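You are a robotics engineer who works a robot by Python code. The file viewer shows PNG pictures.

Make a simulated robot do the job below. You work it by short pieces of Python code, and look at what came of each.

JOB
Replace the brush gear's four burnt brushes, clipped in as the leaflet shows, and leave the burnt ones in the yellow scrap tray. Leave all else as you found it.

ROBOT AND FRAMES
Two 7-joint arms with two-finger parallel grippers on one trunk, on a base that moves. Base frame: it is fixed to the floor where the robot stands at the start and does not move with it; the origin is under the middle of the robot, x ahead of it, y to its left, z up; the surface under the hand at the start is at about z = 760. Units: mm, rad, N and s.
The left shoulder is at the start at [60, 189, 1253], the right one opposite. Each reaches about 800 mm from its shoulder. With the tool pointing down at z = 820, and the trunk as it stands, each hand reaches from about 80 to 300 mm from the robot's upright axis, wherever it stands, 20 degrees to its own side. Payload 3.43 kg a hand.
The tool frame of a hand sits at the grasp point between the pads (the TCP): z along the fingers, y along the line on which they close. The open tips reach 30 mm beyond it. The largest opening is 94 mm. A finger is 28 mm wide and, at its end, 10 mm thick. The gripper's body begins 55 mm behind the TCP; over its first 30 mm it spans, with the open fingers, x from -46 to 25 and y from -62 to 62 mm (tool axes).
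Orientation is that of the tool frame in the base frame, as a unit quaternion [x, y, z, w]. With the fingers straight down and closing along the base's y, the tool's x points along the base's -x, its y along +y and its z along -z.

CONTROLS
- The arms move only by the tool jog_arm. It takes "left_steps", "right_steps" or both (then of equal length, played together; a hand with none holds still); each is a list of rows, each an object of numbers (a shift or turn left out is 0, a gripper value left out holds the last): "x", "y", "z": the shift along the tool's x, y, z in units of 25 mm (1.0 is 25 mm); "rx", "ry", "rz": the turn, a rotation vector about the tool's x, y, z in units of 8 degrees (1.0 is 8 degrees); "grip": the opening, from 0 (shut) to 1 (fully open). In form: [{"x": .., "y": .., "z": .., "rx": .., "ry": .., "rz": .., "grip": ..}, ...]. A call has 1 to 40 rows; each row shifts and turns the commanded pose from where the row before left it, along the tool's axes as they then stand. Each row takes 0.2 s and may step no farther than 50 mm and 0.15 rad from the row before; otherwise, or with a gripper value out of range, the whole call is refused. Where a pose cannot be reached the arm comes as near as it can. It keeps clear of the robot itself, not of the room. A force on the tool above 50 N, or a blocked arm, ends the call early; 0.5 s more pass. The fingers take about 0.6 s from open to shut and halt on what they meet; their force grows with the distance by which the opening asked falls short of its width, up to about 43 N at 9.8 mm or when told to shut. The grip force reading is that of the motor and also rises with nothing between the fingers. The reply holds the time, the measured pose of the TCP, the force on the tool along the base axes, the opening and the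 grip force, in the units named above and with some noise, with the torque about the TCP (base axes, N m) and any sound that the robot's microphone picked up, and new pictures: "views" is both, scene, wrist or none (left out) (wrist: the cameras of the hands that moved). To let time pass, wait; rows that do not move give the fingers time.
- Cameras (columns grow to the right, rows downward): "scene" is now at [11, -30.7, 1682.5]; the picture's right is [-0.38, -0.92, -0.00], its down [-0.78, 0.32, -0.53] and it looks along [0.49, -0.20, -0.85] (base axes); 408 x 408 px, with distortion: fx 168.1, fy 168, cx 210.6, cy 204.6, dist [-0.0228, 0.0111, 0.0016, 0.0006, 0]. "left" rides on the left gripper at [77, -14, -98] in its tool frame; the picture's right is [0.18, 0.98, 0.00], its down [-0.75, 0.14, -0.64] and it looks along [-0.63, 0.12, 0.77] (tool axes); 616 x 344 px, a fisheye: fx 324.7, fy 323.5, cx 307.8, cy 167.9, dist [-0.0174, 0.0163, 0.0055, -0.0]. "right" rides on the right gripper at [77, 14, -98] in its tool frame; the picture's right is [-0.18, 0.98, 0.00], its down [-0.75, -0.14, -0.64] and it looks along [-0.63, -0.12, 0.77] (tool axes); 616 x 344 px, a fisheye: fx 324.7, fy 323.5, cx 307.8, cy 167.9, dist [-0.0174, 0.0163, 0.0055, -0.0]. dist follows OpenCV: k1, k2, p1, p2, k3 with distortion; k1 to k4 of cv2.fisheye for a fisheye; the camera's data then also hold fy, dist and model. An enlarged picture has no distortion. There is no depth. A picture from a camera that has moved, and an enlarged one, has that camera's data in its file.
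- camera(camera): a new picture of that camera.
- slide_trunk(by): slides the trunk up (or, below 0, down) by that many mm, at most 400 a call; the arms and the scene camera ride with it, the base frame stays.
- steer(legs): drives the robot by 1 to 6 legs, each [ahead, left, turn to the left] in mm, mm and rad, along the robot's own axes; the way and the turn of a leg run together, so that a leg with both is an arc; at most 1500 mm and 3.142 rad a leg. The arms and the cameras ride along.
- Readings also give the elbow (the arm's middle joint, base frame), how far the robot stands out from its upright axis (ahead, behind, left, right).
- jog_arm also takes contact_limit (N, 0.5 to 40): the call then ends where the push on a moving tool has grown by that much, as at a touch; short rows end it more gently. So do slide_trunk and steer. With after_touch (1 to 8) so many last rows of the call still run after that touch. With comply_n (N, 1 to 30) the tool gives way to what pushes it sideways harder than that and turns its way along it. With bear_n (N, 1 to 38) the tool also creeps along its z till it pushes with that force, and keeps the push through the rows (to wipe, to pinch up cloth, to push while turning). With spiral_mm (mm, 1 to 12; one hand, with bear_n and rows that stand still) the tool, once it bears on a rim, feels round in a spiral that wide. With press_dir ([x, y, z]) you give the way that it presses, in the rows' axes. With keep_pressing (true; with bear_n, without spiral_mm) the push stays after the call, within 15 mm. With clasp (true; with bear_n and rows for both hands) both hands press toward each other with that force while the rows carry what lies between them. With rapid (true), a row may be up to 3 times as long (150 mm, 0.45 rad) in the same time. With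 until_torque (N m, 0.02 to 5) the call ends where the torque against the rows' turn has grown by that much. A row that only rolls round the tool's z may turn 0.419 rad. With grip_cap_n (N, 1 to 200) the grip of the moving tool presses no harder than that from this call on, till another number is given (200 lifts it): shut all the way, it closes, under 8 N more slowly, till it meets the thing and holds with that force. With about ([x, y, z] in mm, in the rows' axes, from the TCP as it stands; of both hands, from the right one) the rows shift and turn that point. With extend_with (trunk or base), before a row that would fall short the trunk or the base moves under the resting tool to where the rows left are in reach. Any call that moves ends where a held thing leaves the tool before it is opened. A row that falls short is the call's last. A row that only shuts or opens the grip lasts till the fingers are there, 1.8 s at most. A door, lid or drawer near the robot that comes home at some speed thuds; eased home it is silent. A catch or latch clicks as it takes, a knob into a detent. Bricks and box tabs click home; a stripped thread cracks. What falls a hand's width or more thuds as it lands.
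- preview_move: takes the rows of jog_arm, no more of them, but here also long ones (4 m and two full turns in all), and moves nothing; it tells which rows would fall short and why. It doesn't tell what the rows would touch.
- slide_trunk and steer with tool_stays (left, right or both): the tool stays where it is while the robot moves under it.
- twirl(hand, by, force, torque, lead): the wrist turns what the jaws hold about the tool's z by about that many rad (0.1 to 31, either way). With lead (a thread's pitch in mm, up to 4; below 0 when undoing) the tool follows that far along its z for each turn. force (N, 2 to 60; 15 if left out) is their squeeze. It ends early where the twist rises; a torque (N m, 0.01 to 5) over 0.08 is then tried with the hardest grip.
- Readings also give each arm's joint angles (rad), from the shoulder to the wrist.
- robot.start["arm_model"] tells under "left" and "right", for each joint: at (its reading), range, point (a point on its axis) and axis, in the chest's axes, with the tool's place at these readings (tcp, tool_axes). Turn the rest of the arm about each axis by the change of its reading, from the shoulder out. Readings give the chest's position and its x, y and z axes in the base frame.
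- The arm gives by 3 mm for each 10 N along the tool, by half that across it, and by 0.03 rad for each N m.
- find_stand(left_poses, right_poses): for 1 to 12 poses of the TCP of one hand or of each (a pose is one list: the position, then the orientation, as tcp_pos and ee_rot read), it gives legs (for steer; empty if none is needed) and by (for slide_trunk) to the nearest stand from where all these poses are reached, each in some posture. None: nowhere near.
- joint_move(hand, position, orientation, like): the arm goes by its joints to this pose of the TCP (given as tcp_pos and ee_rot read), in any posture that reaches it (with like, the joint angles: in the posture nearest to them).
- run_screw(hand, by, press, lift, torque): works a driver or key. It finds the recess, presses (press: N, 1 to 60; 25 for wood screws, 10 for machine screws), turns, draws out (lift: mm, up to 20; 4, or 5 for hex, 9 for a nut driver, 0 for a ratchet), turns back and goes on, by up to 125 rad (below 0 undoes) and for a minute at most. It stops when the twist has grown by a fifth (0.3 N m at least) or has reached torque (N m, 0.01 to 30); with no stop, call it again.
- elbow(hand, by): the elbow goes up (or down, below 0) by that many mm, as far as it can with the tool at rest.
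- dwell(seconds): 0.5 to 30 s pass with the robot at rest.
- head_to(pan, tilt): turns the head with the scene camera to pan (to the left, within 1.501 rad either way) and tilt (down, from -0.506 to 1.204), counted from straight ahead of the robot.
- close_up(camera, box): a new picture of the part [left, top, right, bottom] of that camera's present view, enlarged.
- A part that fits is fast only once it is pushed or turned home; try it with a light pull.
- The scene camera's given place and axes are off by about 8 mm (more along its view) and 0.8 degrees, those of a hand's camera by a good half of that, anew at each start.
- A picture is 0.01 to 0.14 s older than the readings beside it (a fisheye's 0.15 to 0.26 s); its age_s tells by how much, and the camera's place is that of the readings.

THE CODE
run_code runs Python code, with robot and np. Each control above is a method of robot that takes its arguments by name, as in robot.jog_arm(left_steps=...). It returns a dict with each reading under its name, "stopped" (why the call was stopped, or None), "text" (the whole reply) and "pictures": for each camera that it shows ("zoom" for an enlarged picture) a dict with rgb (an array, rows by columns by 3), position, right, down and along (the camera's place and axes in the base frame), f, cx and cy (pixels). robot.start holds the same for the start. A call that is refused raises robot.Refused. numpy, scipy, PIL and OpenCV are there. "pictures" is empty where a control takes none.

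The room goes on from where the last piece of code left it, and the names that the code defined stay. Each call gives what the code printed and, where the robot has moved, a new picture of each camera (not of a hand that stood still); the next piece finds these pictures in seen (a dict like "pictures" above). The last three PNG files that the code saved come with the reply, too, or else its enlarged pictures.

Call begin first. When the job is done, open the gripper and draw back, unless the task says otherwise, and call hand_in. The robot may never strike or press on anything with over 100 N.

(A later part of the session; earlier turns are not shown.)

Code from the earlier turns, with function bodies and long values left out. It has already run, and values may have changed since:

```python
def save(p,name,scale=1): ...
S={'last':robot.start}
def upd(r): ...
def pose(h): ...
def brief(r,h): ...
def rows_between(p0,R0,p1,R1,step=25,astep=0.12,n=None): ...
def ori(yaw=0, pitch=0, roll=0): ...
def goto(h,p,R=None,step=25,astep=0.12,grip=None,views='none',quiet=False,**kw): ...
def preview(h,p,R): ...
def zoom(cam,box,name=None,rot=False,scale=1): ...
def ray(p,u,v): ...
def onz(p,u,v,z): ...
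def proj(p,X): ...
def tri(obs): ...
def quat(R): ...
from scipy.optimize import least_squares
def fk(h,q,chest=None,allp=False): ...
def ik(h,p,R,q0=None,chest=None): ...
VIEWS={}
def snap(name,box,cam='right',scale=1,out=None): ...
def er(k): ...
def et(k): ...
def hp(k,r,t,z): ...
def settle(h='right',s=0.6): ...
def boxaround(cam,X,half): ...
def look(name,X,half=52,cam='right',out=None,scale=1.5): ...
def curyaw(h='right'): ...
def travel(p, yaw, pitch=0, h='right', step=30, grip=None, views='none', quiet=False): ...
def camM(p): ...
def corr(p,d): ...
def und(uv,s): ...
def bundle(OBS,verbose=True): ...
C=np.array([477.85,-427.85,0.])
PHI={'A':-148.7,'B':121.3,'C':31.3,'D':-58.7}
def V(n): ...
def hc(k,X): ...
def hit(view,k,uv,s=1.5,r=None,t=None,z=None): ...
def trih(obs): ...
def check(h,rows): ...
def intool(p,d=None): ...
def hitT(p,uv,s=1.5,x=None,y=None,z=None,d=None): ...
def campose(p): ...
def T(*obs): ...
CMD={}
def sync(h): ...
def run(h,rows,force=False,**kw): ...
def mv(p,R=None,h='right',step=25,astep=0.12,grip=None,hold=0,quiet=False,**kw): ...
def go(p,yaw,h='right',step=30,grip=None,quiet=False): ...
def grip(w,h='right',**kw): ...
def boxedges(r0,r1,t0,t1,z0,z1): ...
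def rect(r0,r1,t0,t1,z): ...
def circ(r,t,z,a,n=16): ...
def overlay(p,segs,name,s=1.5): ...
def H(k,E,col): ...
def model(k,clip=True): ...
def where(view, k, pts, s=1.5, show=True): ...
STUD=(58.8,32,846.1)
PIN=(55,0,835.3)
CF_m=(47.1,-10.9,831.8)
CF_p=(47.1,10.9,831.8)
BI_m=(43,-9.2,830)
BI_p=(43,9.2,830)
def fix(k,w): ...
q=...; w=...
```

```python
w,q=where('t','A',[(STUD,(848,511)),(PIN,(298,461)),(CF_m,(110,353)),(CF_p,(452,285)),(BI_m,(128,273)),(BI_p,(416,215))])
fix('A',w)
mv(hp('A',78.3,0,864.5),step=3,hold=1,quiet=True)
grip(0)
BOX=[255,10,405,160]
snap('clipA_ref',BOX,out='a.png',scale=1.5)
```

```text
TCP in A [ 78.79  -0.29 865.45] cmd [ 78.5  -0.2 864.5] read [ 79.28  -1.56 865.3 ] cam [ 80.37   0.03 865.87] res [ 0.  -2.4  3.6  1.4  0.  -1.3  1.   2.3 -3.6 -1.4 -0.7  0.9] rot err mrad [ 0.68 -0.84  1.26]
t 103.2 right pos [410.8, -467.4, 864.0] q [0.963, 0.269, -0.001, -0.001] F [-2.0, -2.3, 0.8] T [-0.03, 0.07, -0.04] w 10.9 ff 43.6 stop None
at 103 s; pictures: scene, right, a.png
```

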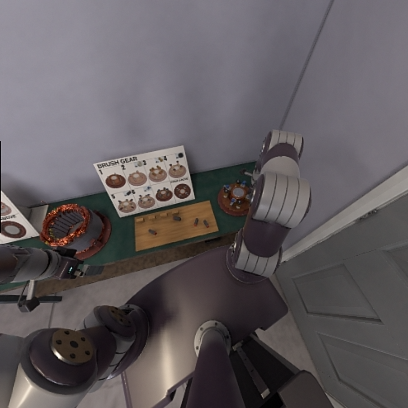

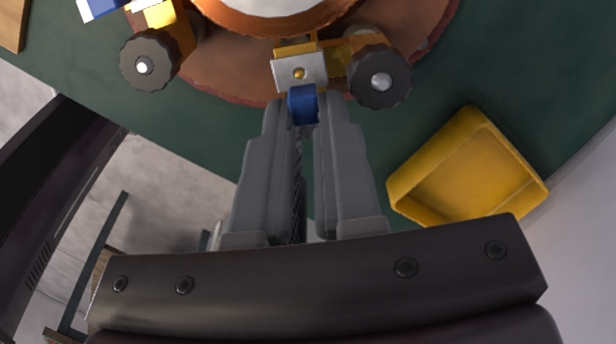

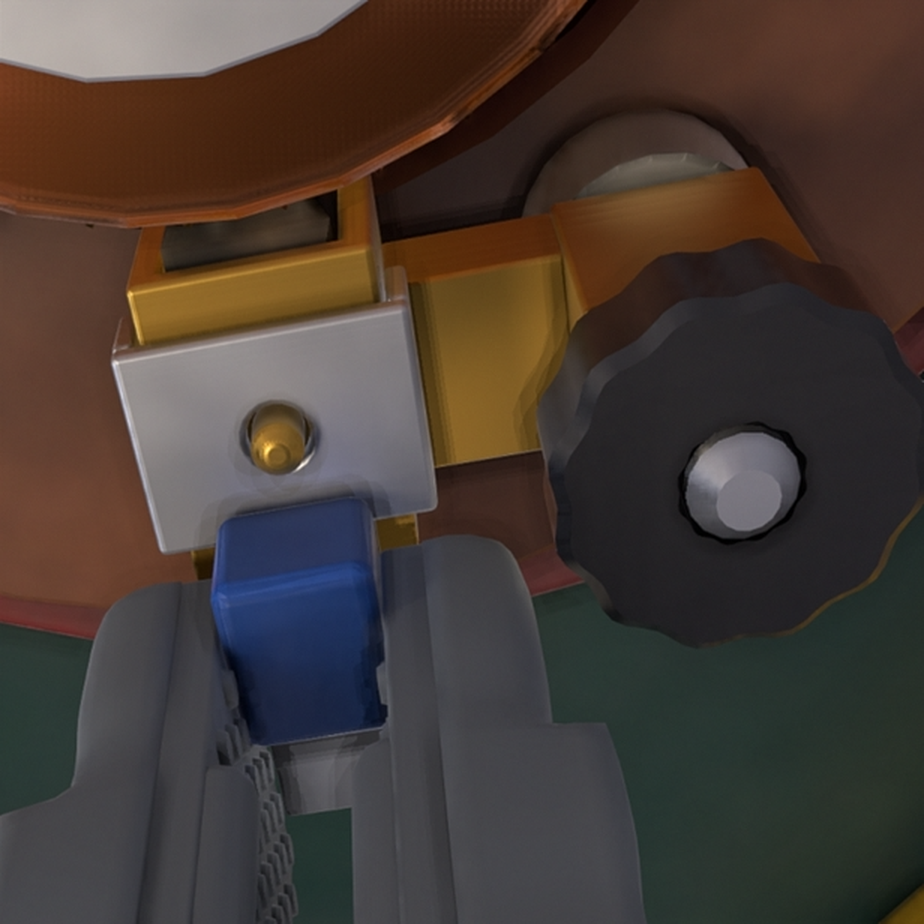

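```python
def Fh(k,r=None):
    r=r or S['last'];F=np.array(r['right_contact_force']);Tq=np.array(r['right_wrist_torque'])
    return np.array([F@er(k),F@et(k),F[2]]),np.array([Tq@er(k),Tq@et(k),Tq[2]])
def rep(k,r,tag=''):
    F,Tq=Fh(k,r);ex=[l for l in r['text'].split('\n') if not l.startswith(('left','right','t:','trunk','robot','stands','chest','head'))]
    print(tag,'cmd',hc(k,CMD['right'][0]),'read',hc(k,r['right_tcp_pos']),'F',F.round(1),'T',Tq,'w',r['right_grip_width'],r['stopped'] or '',ex or '')
for dz in(1,2,3,4.5,6,8):
    r=mv(hp('A',78.3,0,864.5+dz),step=1,hold=3,quiet=True,contact_limit=20);rep('A',r)
    if r['stopped'] or abs(Fh('A')[0][2])>18:break
snap('t',BOX,out='a.png',scale=1.5)
```

```text
cmd [ 78.3  -0.  865.5] read [ 77.89  -0.95 864.1 ] F [-0.4  0.1 -2.9] T [-0.02 -0.01  0.01] w 10.9  
 cmd [ 78.3  -0.  866.5] read [ 79.11  -0.88 866.4 ] F [0.1 0.2 1. ] T [0.   0.02 0.01] w 10.9  ['heard: pop']
 cmd [ 78.3  -0.  867.5] read [ 78.18  -1.25 868.6 ] F [-0.7 -0.3 -0.7] T [0.04 0.   0.04] w 10.9  
 cmd [ 78.3  -0.  869. ] read [ 77.44  -0.92 870.1 ] F [ 0.8  1.6 -0.6] T [ 0.07 -0.03 -0.04] w 10.9  
 cmd [ 78.3  -0.  870.5] read [ 77.91  -0.73 870.6 ] F [-0.6  0.  -0.1] T [-0.    0.04 -0.02] w 10.9  
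 cmd [ 78.3  -0.  872.5] read [ 77.9   -2.48 873.9 ] F [ 0.5  0.2 -0.2] T [-0.02  0.03  0.  ] w 10.9
at 111 s; pictures: scene, right, a.png
```

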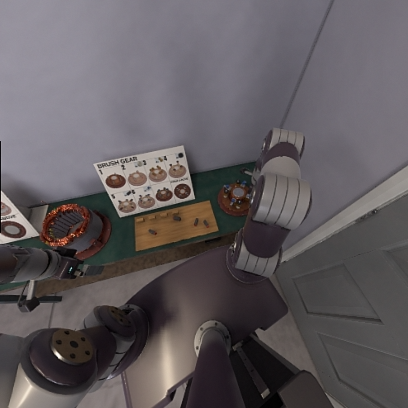

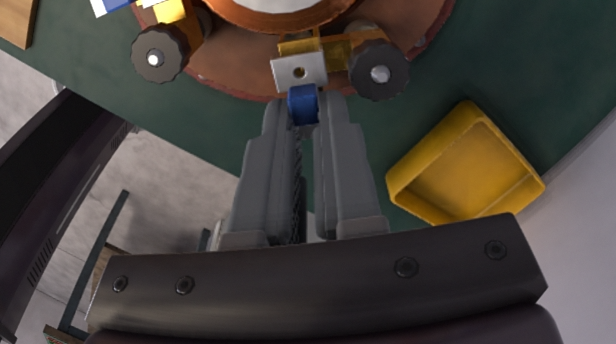

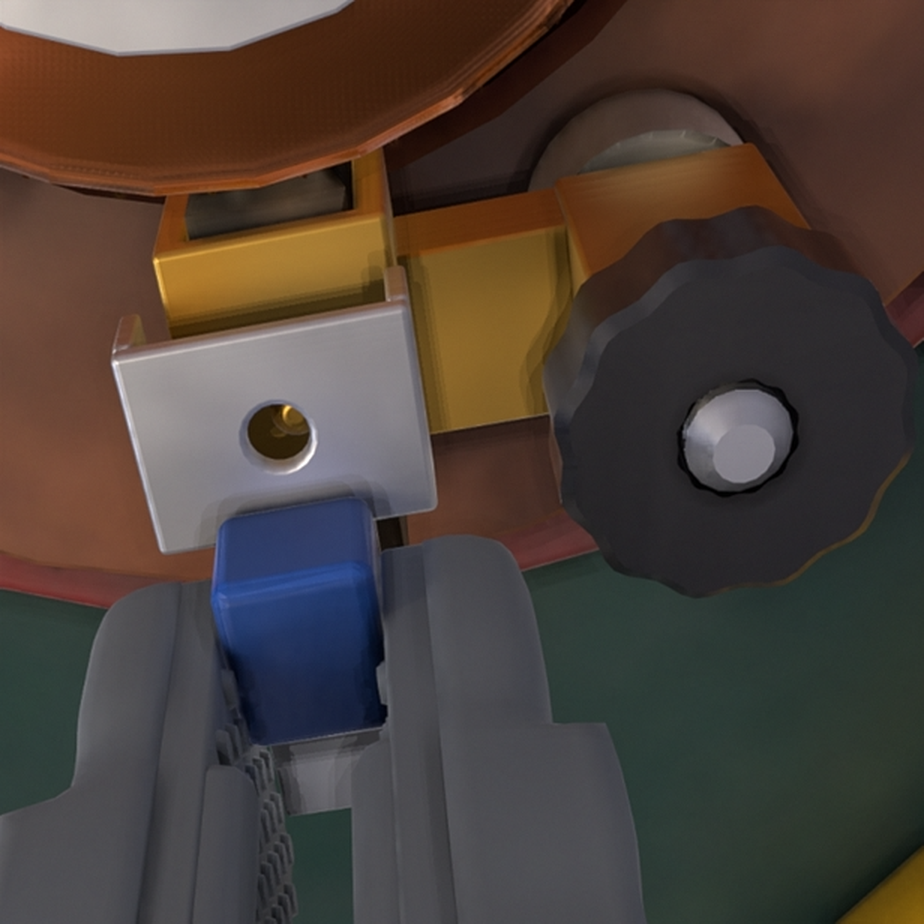

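```python
CEN={k:C.copy() for k in'ABCD'}
def hp(k,r,t,z): return CEN[k]*[1,1,0]+er(k)*r+et(k)*t+np.array([0,0,z])
def hc(k,X): d=np.array(X)-CEN[k];return np.array([d@er(k),d@et(k),X[2]])
def addframe(k,P,phi,r): PHI[k]=phi;CEN[k]=np.zeros(3);CEN[k]=np.array([P[0],P[1],0])-er(k)*r
addframe('P',(572.1,-23.2),-103.8,61.5)   # rest 2, clip tail toward -y
addframe('Q',(572.1,-23.2),76.2,61.5)     # rest 2, clip tail toward +y
mv(hp('A',78.3,0,890),step=6,quiet=True)
mv(hp('A',78.3,0,920),step=15,quiet=True)
go(hp('P',78.3,0,900),PHI['P'],quiet=True)
mv(hp('P',78.3,0,845),step=15,hold=2)
snap('t',[240,0,400,160])
overlay(V('t'),H('P',boxedges(44.7,78.3,-8,8,767.5,787.7),(0,255,0)),'a.png')
```

```text
t 118.5 right pos [567.8, -39.0, 845.6] q [0.787, 0.617, 0.001, -0.003] F [-0.5, 0.3, 0.4] T [0.01, 0.02, 0.0] w 10.9 ff 42.8 stop None
at 119 s; pictures: scene, right, a.png
```

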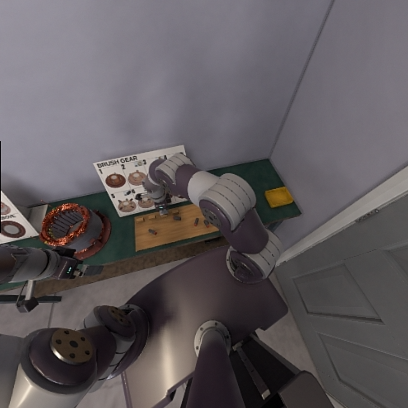

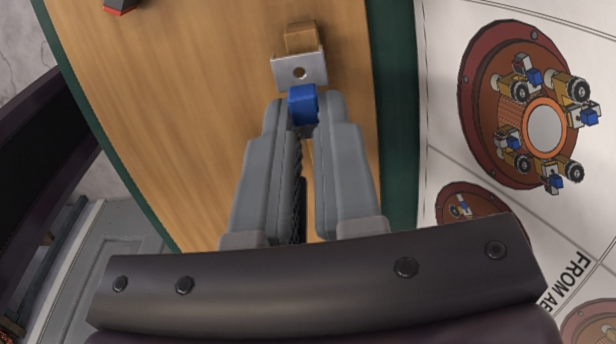

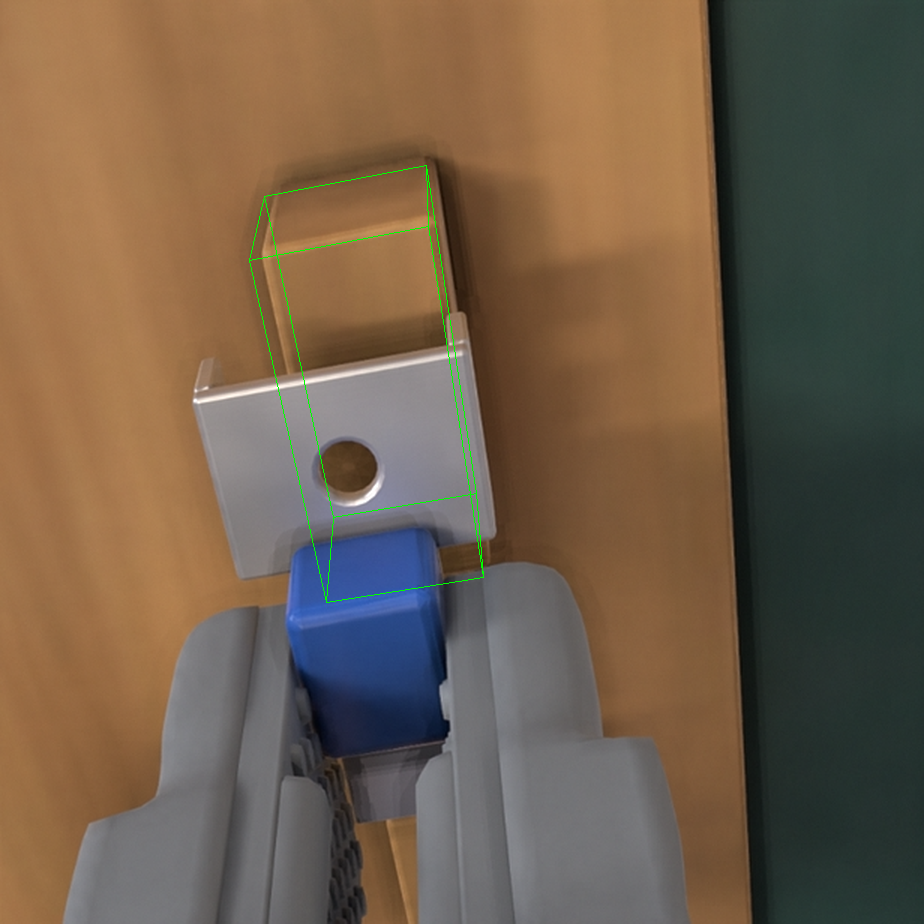

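```python
w,q=where('t','P',[((44.7,-7.8,787.7),(261,254)),((44.7,7.8,787.7),(438,222))])
fix('P',w)
mv(hp('P',78.8,0,834),step=10,hold=1,quiet=True)
r=mv(hp('P',78.8,0,820.5),step=1,hold=2,contact_limit=2,quiet=True);rep('P',r)
r=settle();rep('P',r)
snap('t',BOX,out='a.png',scale=1.5)
```

```text
TCP in P [ 79.11  -1.24 844.87] cmd [ 78.3  -0.  845. ] read [ 77.87  -0.41 845.6 ] cam [ 79.14  -0.38 843.88] res [ 0.6  0.6 -1.2 -0.1] rot err mrad [2.92 3.35 0.27]
t 122.8 right pos [568.8, -38.9, 823.6] q [0.787, 0.617, 0.001, -0.003] F [-0.1, -0.2, 0.2] T [0.03, -0.03, -0.02] w 10.9 ff 43.3 stop stopped in row 14 (right hand): the force on the tool changed by as much as was asked; the commanded pose now lies on the row's line, as far along as the tool got
 cmd [ 77.68   0.69 823.14] read [ 77.53   0.54 823.6 ] F [ 0.2 -0.   0.2] T [ 0.02  0.04 -0.02] w 10.9 stopped in row 14 (right hand): the force on the tool changed by as much as was asked; the commanded pose now lies on the row's line, as far along as the tool got ["stopped in row 14 (right hand): the force on the tool changed by as much as was asked; the commanded pose now lies on the row's line, as far along as the tool got"]
 cmd [ 77.68   0.69 823.14] read [ 77.39   1.95 823.  ] F [0.5 0.1 0.2] T [ 0.   -0.01  0.01] w 10.9
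at 123 s; pictures: scene, right, a.png
```

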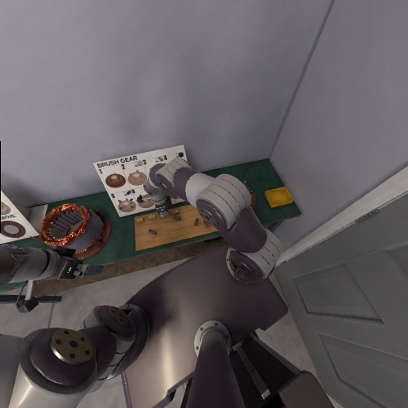

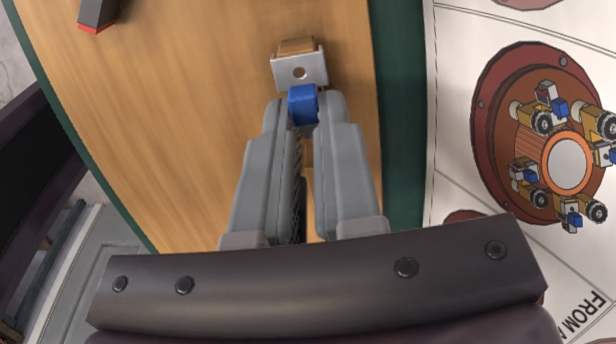

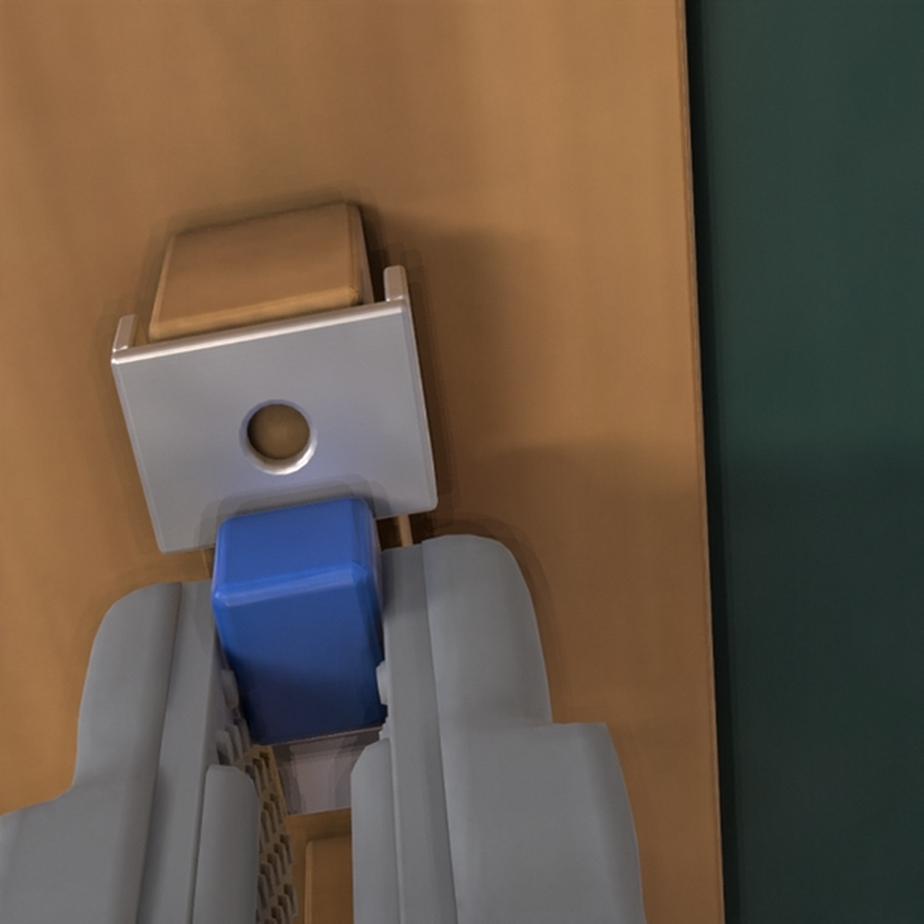

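```python
def rep(k,r,tag=''):
    F,Tq=Fh(k,r);ex=[l for l in r['text'].split('\n') if not l.startswith(('left','right','t:','trunk','robot','stands','chest','head','stopped'))]
    print(tag,'cmd',hc(k,CMD['right'][0]),'read',hc(k,r['right_tcp_pos']),'F',F.round(1),'T',Tq,'w',r['right_grip_width'],(r['stopped'] or '')[:90],ex or '')
w,q=where('t','P',[((44.7,-7.8,787.7),(149,333)),((44.7,7.8,787.7),(359,295))])
fix('P',w)
def nudge(k,dr=0,dt=0,dz=0,hold=4,step=1,**kw):
    r=mv(CMD['right'][0]+er(k)*dr+et(k)*dt+[0,0,dz],step=step,hold=hold,quiet=True,**kw);rep(k,r);return r
for i in range(3):
    r=nudge('P',dz=-0.5)
    if Fh('P')[0][2]>1.2:break
```

```text
TCP in P [ 76.62   0.59 823.09] cmd [ 77.68   0.69 823.14] read [ 77.39   1.95 823.  ] cam [ 75.85   0.64 823.12] res [-0.  -0.  -0.5  0.1] rot err mrad [ 3.24  2.94 -0.1 ]
 cmd [ 76.62   0.59 822.59] read [ 77.52   2.29 822.9 ] F [ 0.4 -0.7  2.3] T [-0.04 -0.01 -0.04] w 10.9
at 125 s; pictures: scene
```

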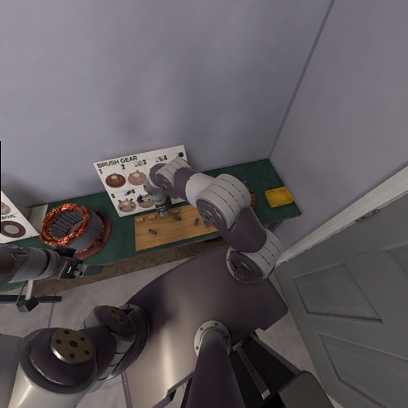

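```python
nudge('P',dz=0.3,hold=1)
PARK={'pose':CMD['right']}
grip(18)
snap('park1',BOX,out='a.png',scale=1.5)
mv(CMD['right'][0]+[0,0,25],step=6,hold=2)
snap('park2',BOX,out='b.png',scale=1.5)
```

```text
cmd [ 76.62   0.59 822.89] read [ 77.59   2.   823.  ] F [-0.8  0.6  0.6] T [ 0.    0.   -0.03] w 10.9  
t 126.3 right pos [570.5, -39.5, 823.1] q [0.787, 0.617, 0.0, -0.002] F [0.2, 0.0, -0.1] T [0.01, 0.0, 0.0] w 17.7 ff 0.0 stop None
t 127.8 right pos [569.3, -39.0, 847.8] q [0.787, 0.617, 0.0, -0.002] F [0.5, -0.1, 0.1] T [-0.01, 0.03, 0.01] w 17.7 ff 0.1 stop None
at 128 s; pictures: scene, right, a.png, b.png
```

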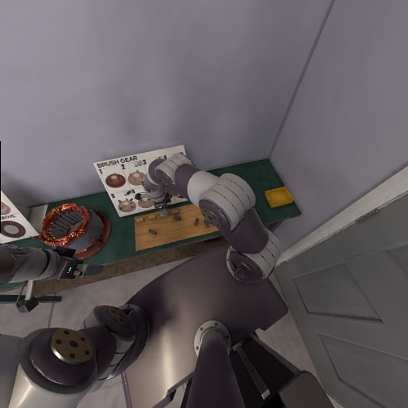

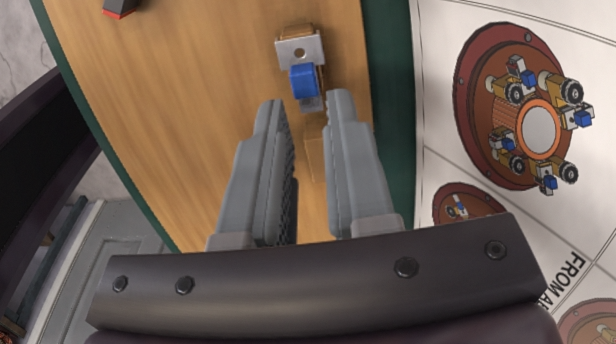

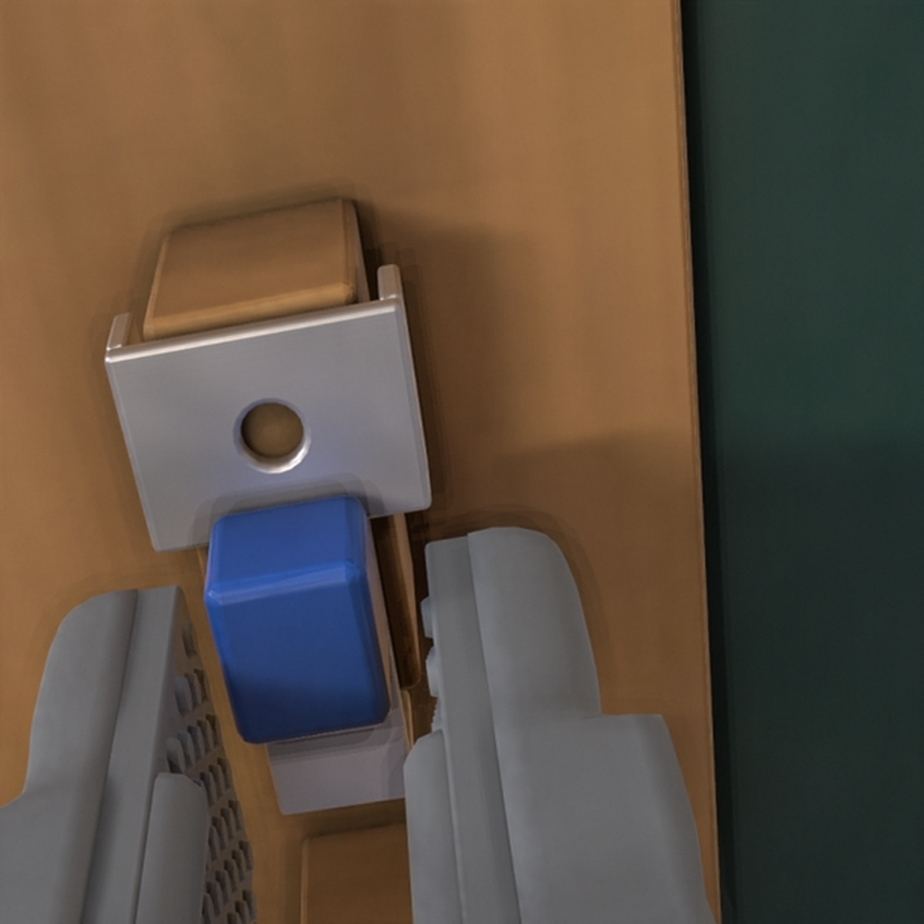

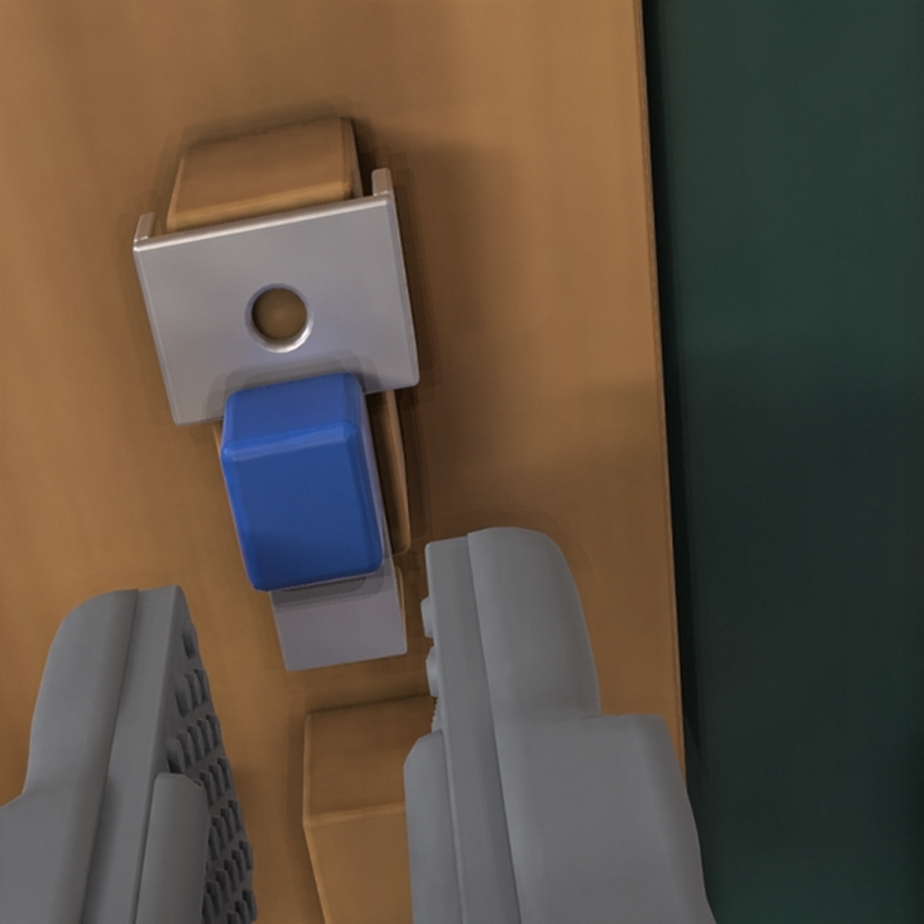

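```python
print('rail start',hitT(VIEWS['fingR'],(305,350),x=14),hitT(VIEWS['fingR'],(588,308),x=14),hitT(VIEWS['fingR'],(536,356),x=14),'thick',hitT(VIEWS['fingR'],(888,286),x=14))
mv(CMD['right'][0]*[1,1,0]+[0,0,905],quiet=True)
go(hp('A',83.5,0,915),PHI['A'],grip=16/94,quiet=True)
mv(hp('A',83.5,0,872),step=12,hold=2)
snap('t',BOX)
overlay(V('t'),model('A',False),'a.png')
```

```text
rail start [14.   -6.87  3.87] [14.    6.81  3.79] [14.    4.27  0.39] thick [14.   20.64  1.82]
t 134.6 right pos [405.5, -471.6, 872.9] q [0.963, 0.27, 0.0, 0.002] F [0.3, -0.3, -0.5] T [0.0, 0.01, 0.01] w 15.5 ff 0.0 stop None
at 135 s; pictures: scene, right, a.png
```

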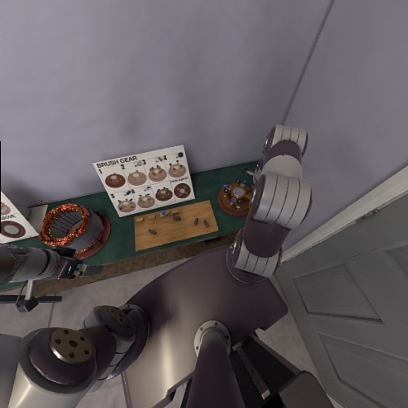

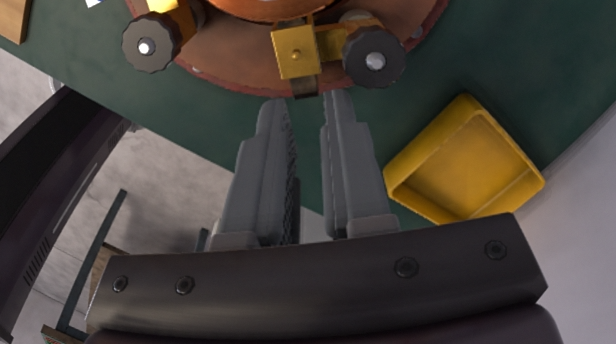

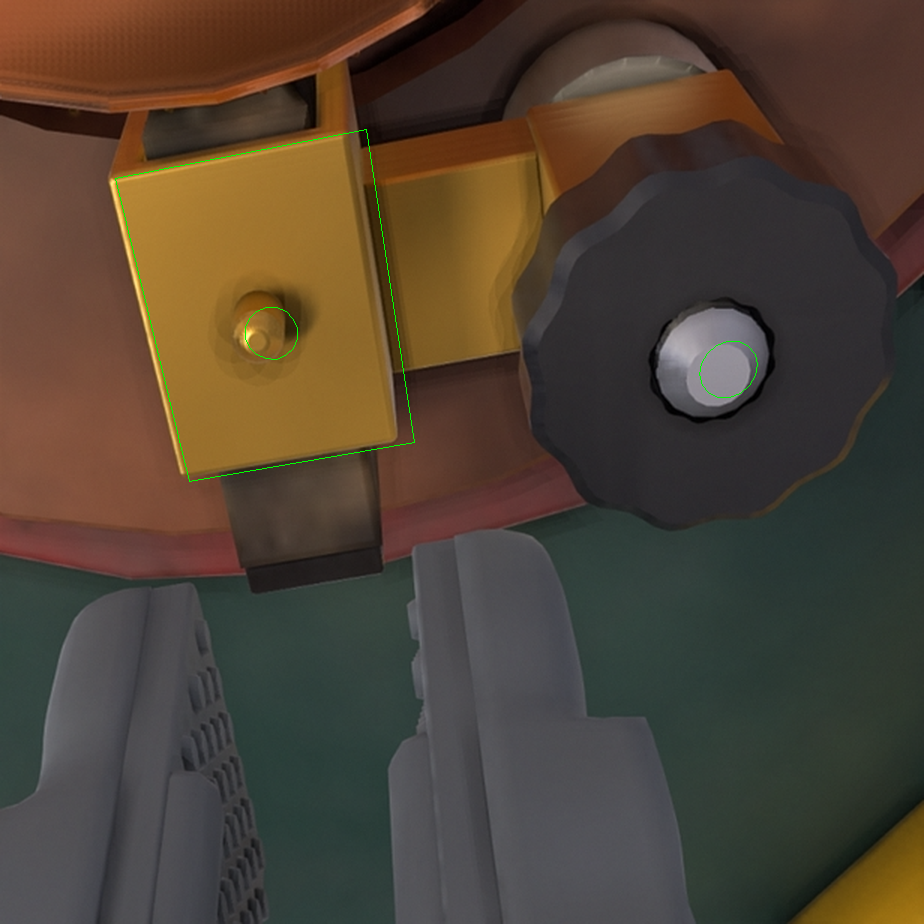

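```python
BO_m=(66.6,-9.2,830);BO_p=(66.6,9.2,830)
w,q=where('t','A',[(STUD,(725,374)),(PIN,(258,340)),(BI_m,(110,181)),(BI_p,(357,132)),(BO_m,(183,475)),(BO_p,(398,438))])
for uv in[(222,477),(243,570),(382,546),(252,594),(383,571)]:print(hit(q,'A',uv,z=827.5))
for uv in[(147,160),(306,130)]:print('opening',hit(q,'A',uv,r=43))
fix('A',w)
mv(hp('A',83.3,0,866),step=6,hold=1,quiet=True)
r=mv(hp('A',83.3,0,843.5),step=3,hold=3,contact_limit=3,quiet=True);rep('A',r)
snap('t',BOX)
overlay(V('t'),model('A',False),'a.png')
```

```text
TCP in A [ 83.94   0.29 872.79] cmd [ 83.5   0.  872. ] read [ 84.55  -0.2  872.9 ] cam [ 83.75  -0.34 873.23] res [-3.1 -1.8  2.7  1.8 -1.  -1.6 -1.1 -0.9 -0.6  1.9  4.   0.8] rot err mrad [-3.59  0.2   0.79]
[ 68.2   -6.31 827.5 ]
[ 76.83  -6.34 827.5 ]
[ 76.76   5.85 827.5 ]
[ 79.22  -6.05 827.5 ]
[ 79.09   5.57 827.5 ]
opening [ 43.    -6.53 826.98]
opening [ 43.     5.55 827.27]
t 137.7 right pos [407.5, -472.1, 844.8] q [0.963, 0.27, 0.001, 0.002] F [0.9, -0.5, 0.3] T [0.01, 0.01, 0.02] w 15.5 ff 0.2 stop stopped in row 9 (right hand): the force on the tool changed by as much as was asked; the commanded pose now lies on the row's line, as far along as the tool got
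 cmd [ 83.27   1.17 845.88] read [ 83.1    1.26 844.8 ] F [-0.5  0.9  0.3] T [-0.01 -0.    0.02] w 15.5 stopped in row 9 (right hand): the force on the tool changed by as much as was asked; the
at 138 s; pictures: scene, right, a.png
```

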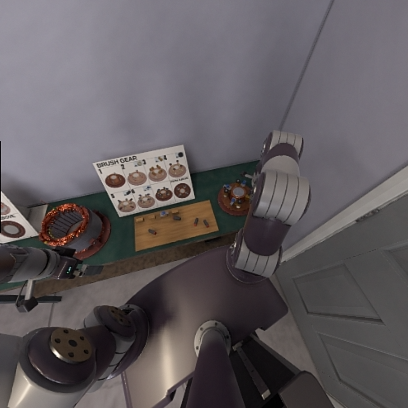

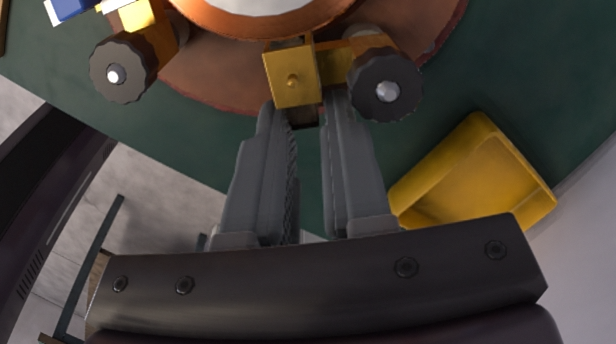

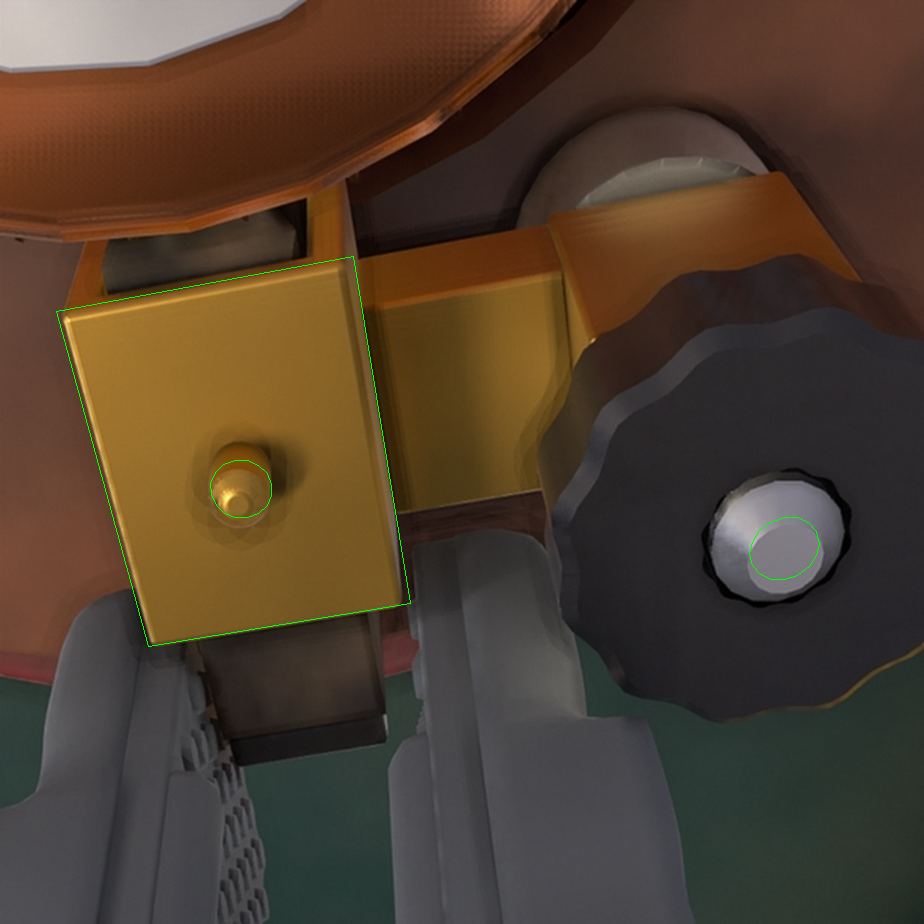

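```python
w,q=where('t','A',[(STUD,(784,553)),(PIN,(237,503)),(BI_m,(63,319)),(BI_p,(348,261)),(BO_m,(150,645)),(BO_p,(405,603))])
fix('A',w)
r=mv(hp('A',83.3,-0.1,845.5),step=1,hold=3,quiet=True);rep('A',r)
r=grip(0);rep('A',r)
snap('oldA_in',BOX,out='a.png',scale=1.5)
```

```text
TCP in A [ 83.22   1.17 846.83] cmd [ 83.27   1.17 845.88] read [ 83.1    1.26 844.8 ] cam [ 83.45   1.08 846.96] res [-0.3  0.5  2.   1.5 -2.8 -2.2  0.8  0.4 -0.4  0.2  0.8  0.1] rot err mrad [-6.34  0.67  0.11]
 cmd [ 83.3  -0.1 845.5] read [ 82.75   0.89 844.7 ] F [0.2 2.6 4.2] T [ 0.05  0.06 -0.06] w 15.8  
t 139.9 right pos [406.4, -471.3, 845.5] q [0.963, 0.269, 0.001, 0.001] F [1.5, -0.8, 3.5] T [0.01, -0.08, -0.02] w 11.3 ff 42.9 stop None
 cmd [ 83.3  -0.1 845.5] read [ 83.62   0.01 845.5 ] F [-0.9  1.5  3.5] T [ 0.03  0.07 -0.02] w 11.3
at 140 s; pictures: scene, right, a.png
```

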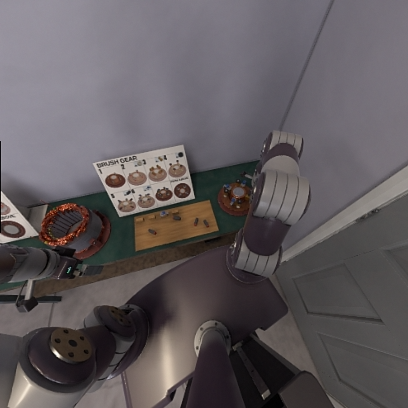

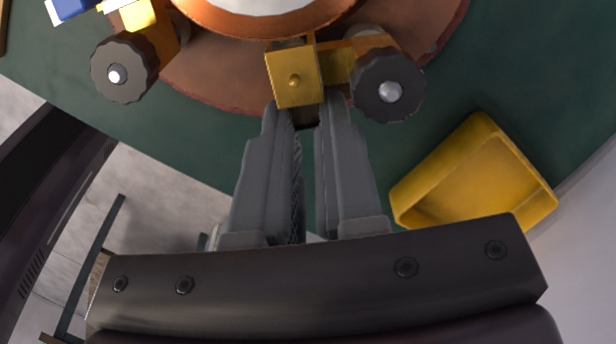

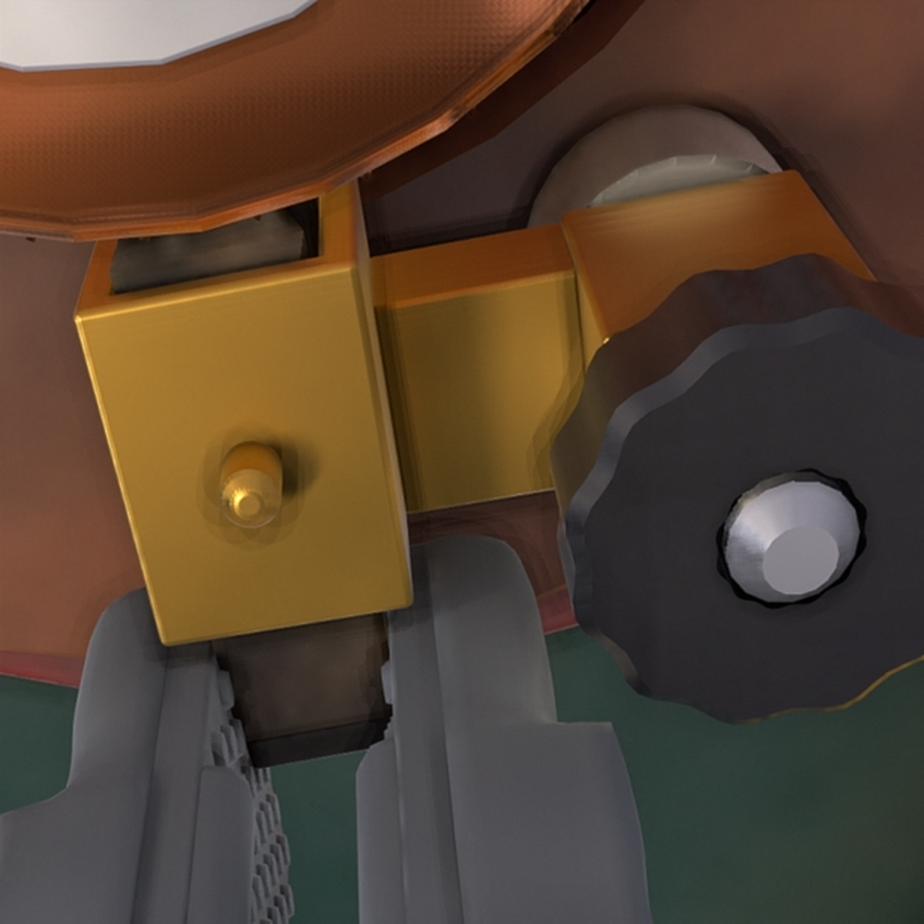

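```python
w,q=where('oldA_in','A',[(STUD,(800,561)),(PIN,(248,503)),(BI_m,(75,319)),(BI_p,(362,262)),(BO_m,(164,645)),(BO_p,(412,606))])
nudge('A',dz=0.7)
for i in range(3): r=nudge('A',dr=2,contact_limit=10)
snap('t',BOX,out='a.png',scale=1.5)
```

```text
TCP in A [ 83.19   0.37 846.27] cmd [ 83.3  -0.1 845.5] read [ 83.62   0.01 845.5 ] cam [ 84.11   0.27 845.18] res [-0.6 -2.9  2.6  2.9 -3.3 -1.3  0.   0.4 -2.5  1.7  4.1 -0.4] rot err mrad [-3.12 -0.25  1.8 ]
 cmd [ 83.3  -0.1 846.2] read [ 83.71  -0.05 845.5 ] F [0.4 1.5 2.7] T [ 0.02  0.06 -0.03] w 11.3  
 cmd [ 85.3  -0.1 846.2] read [ 85.11  -1.01 846.3 ] F [-0.9 -0.6 -0.4] T [-0.01 -0.01  0.06] w 11.3  
 cmd [ 87.3  -0.1 846.2] read [ 86.67  -0.56 845.1 ] F [-1.2  1.   2.5] T [-0.01  0.09 -0.02] w 11.3  
 cmd [ 89.3  -0.1 846.2] read [ 89.71  -0.18 847.  ] F [-0.7 -0.5  2.4] T [-0.01  0.08  0.  ] w 11.3
at 146 s; pictures: scene, right, a.png
```

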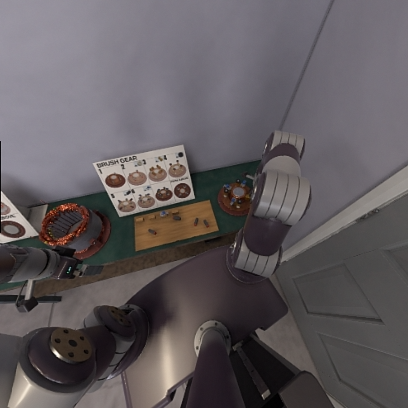

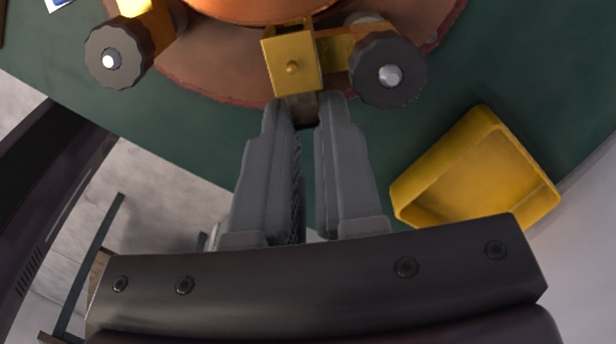

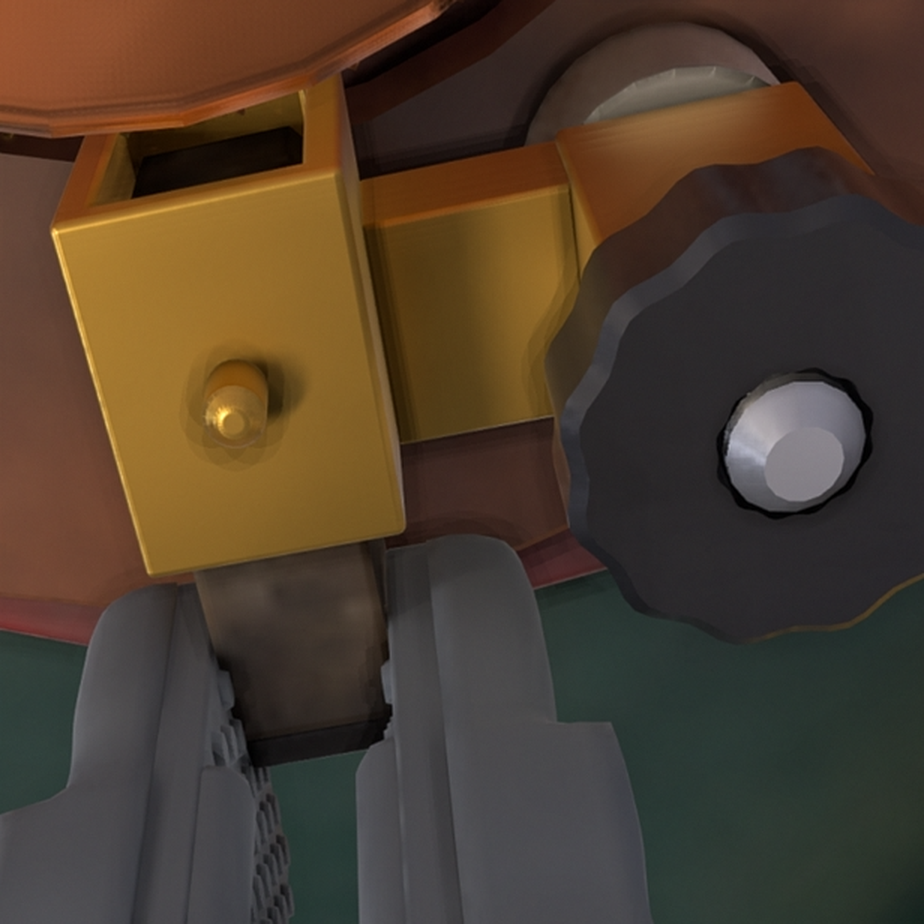

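```python
nudge('A',dz=0.5,hold=2)
r=nudge('A',dr=12,step=2,contact_limit=8)
r=nudge('A',dr=12,step=2,contact_limit=8)
BOX2=[240,0,400,160]
snap('oldA_out',BOX2,out='a.png',scale=1.5)
```

```text
cmd [ 89.3  -0.1 846.7] read [ 89.88  -0.29 847.2 ] F [0.  0.2 0.5] T [0.03 0.04 0.  ] w 11.3  
 cmd [101.3  -0.1 846.7] read [100.55  -0.45 846.  ] F [ 0.1 -0.3  0.2] T [-0.02  0.01  0.  ] w 11.3  
 cmd [113.3  -0.1 846.7] read [113.4   -0.31 845.  ] F [-0.1  0.5 -0.4] T [-0.03 -0.04 -0.01] w 11.3
at 151 s; pictures: scene, right, a.png
```

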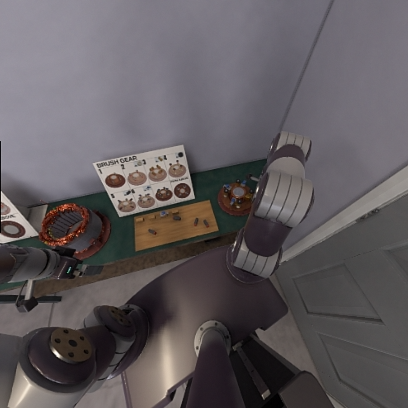

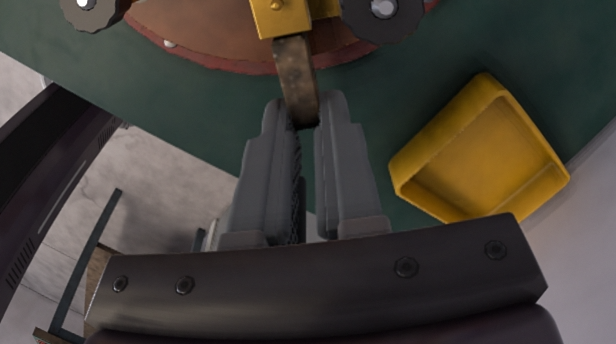

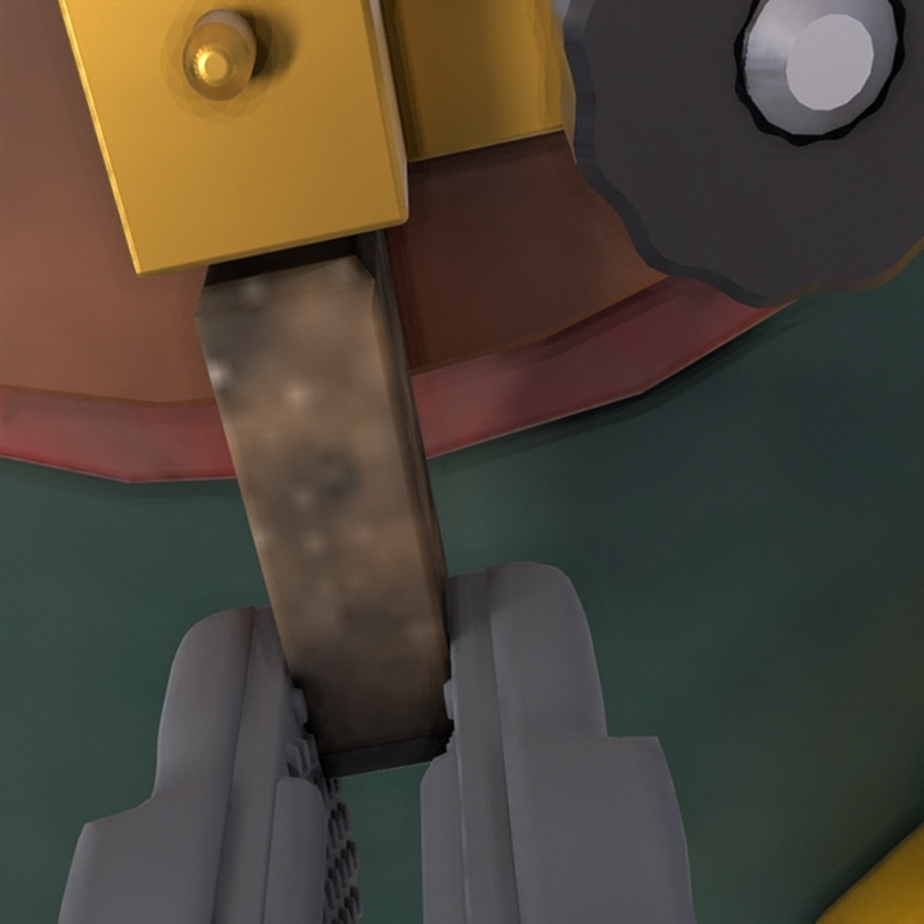

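```python
w,q=where('oldA_out','A',[(STUD,(830,61)),(PIN,(211,66)),(BO_m,(136,274)),(BO_p,(409,220))])
for uv in[(196,316),(203,285),(358,255),(374,282),(334,778),(438,763)]:print(uv,hitT(VIEWS['oldA_out'],uv,z=19.3),hit(q,'A',uv,z=827.5))
snap('trayA',[380,55,580,255],out='a.png',scale=1.5)
mv(hp('A',118,0,847),step=3,quiet=True)
mv(hp('A',125,0,900),step=15,quiet=True)
go([375,-625,900],-120);settle()
look('trayB',[362,-637,775],130,out='b.png')
```

```text
TCP in A [112.68   0.41 845.56] cmd [113.3  -0.1 846.7] read [113.4   -0.31 845.  ] cam [113.31   0.43 845.05] res [ 0.4  2.8  3.3 -2.  -5.2 -0.5  1.1 -0.9] rot err mrad [-1.35 -3.47  1.98]
(196, 316) [41.56 -6.8  19.3 ] [ 70.75  -6.04 827.5 ]
(203, 285) [43.45 -5.83 19.3 ] [ 68.89  -5.07 827.5 ]
(358, 255) [43.49  4.72 19.3 ] [ 68.87   5.35 827.5 ]
(374, 282) [41.62  5.45 19.3 ] [ 70.73   6.06 827.5 ]
(334, 778) [ 3.53 -5.01 19.3 ] [108.4   -4.37 827.5 ]
(438, 763) [ 3.46  3.63 19.3 ] [108.49   4.18 827.5 ]
t 155.1 right pos [375.1, -625.3, 899.6] q [0.866, 0.501, -0.001, 0.001] F [-0.7, 0.6, 0.5] T [0.03, 0.02, 0.01] w 11.2 ff 42.9 stop None
at 156 s; pictures: scene, right, a.png, b.png
```

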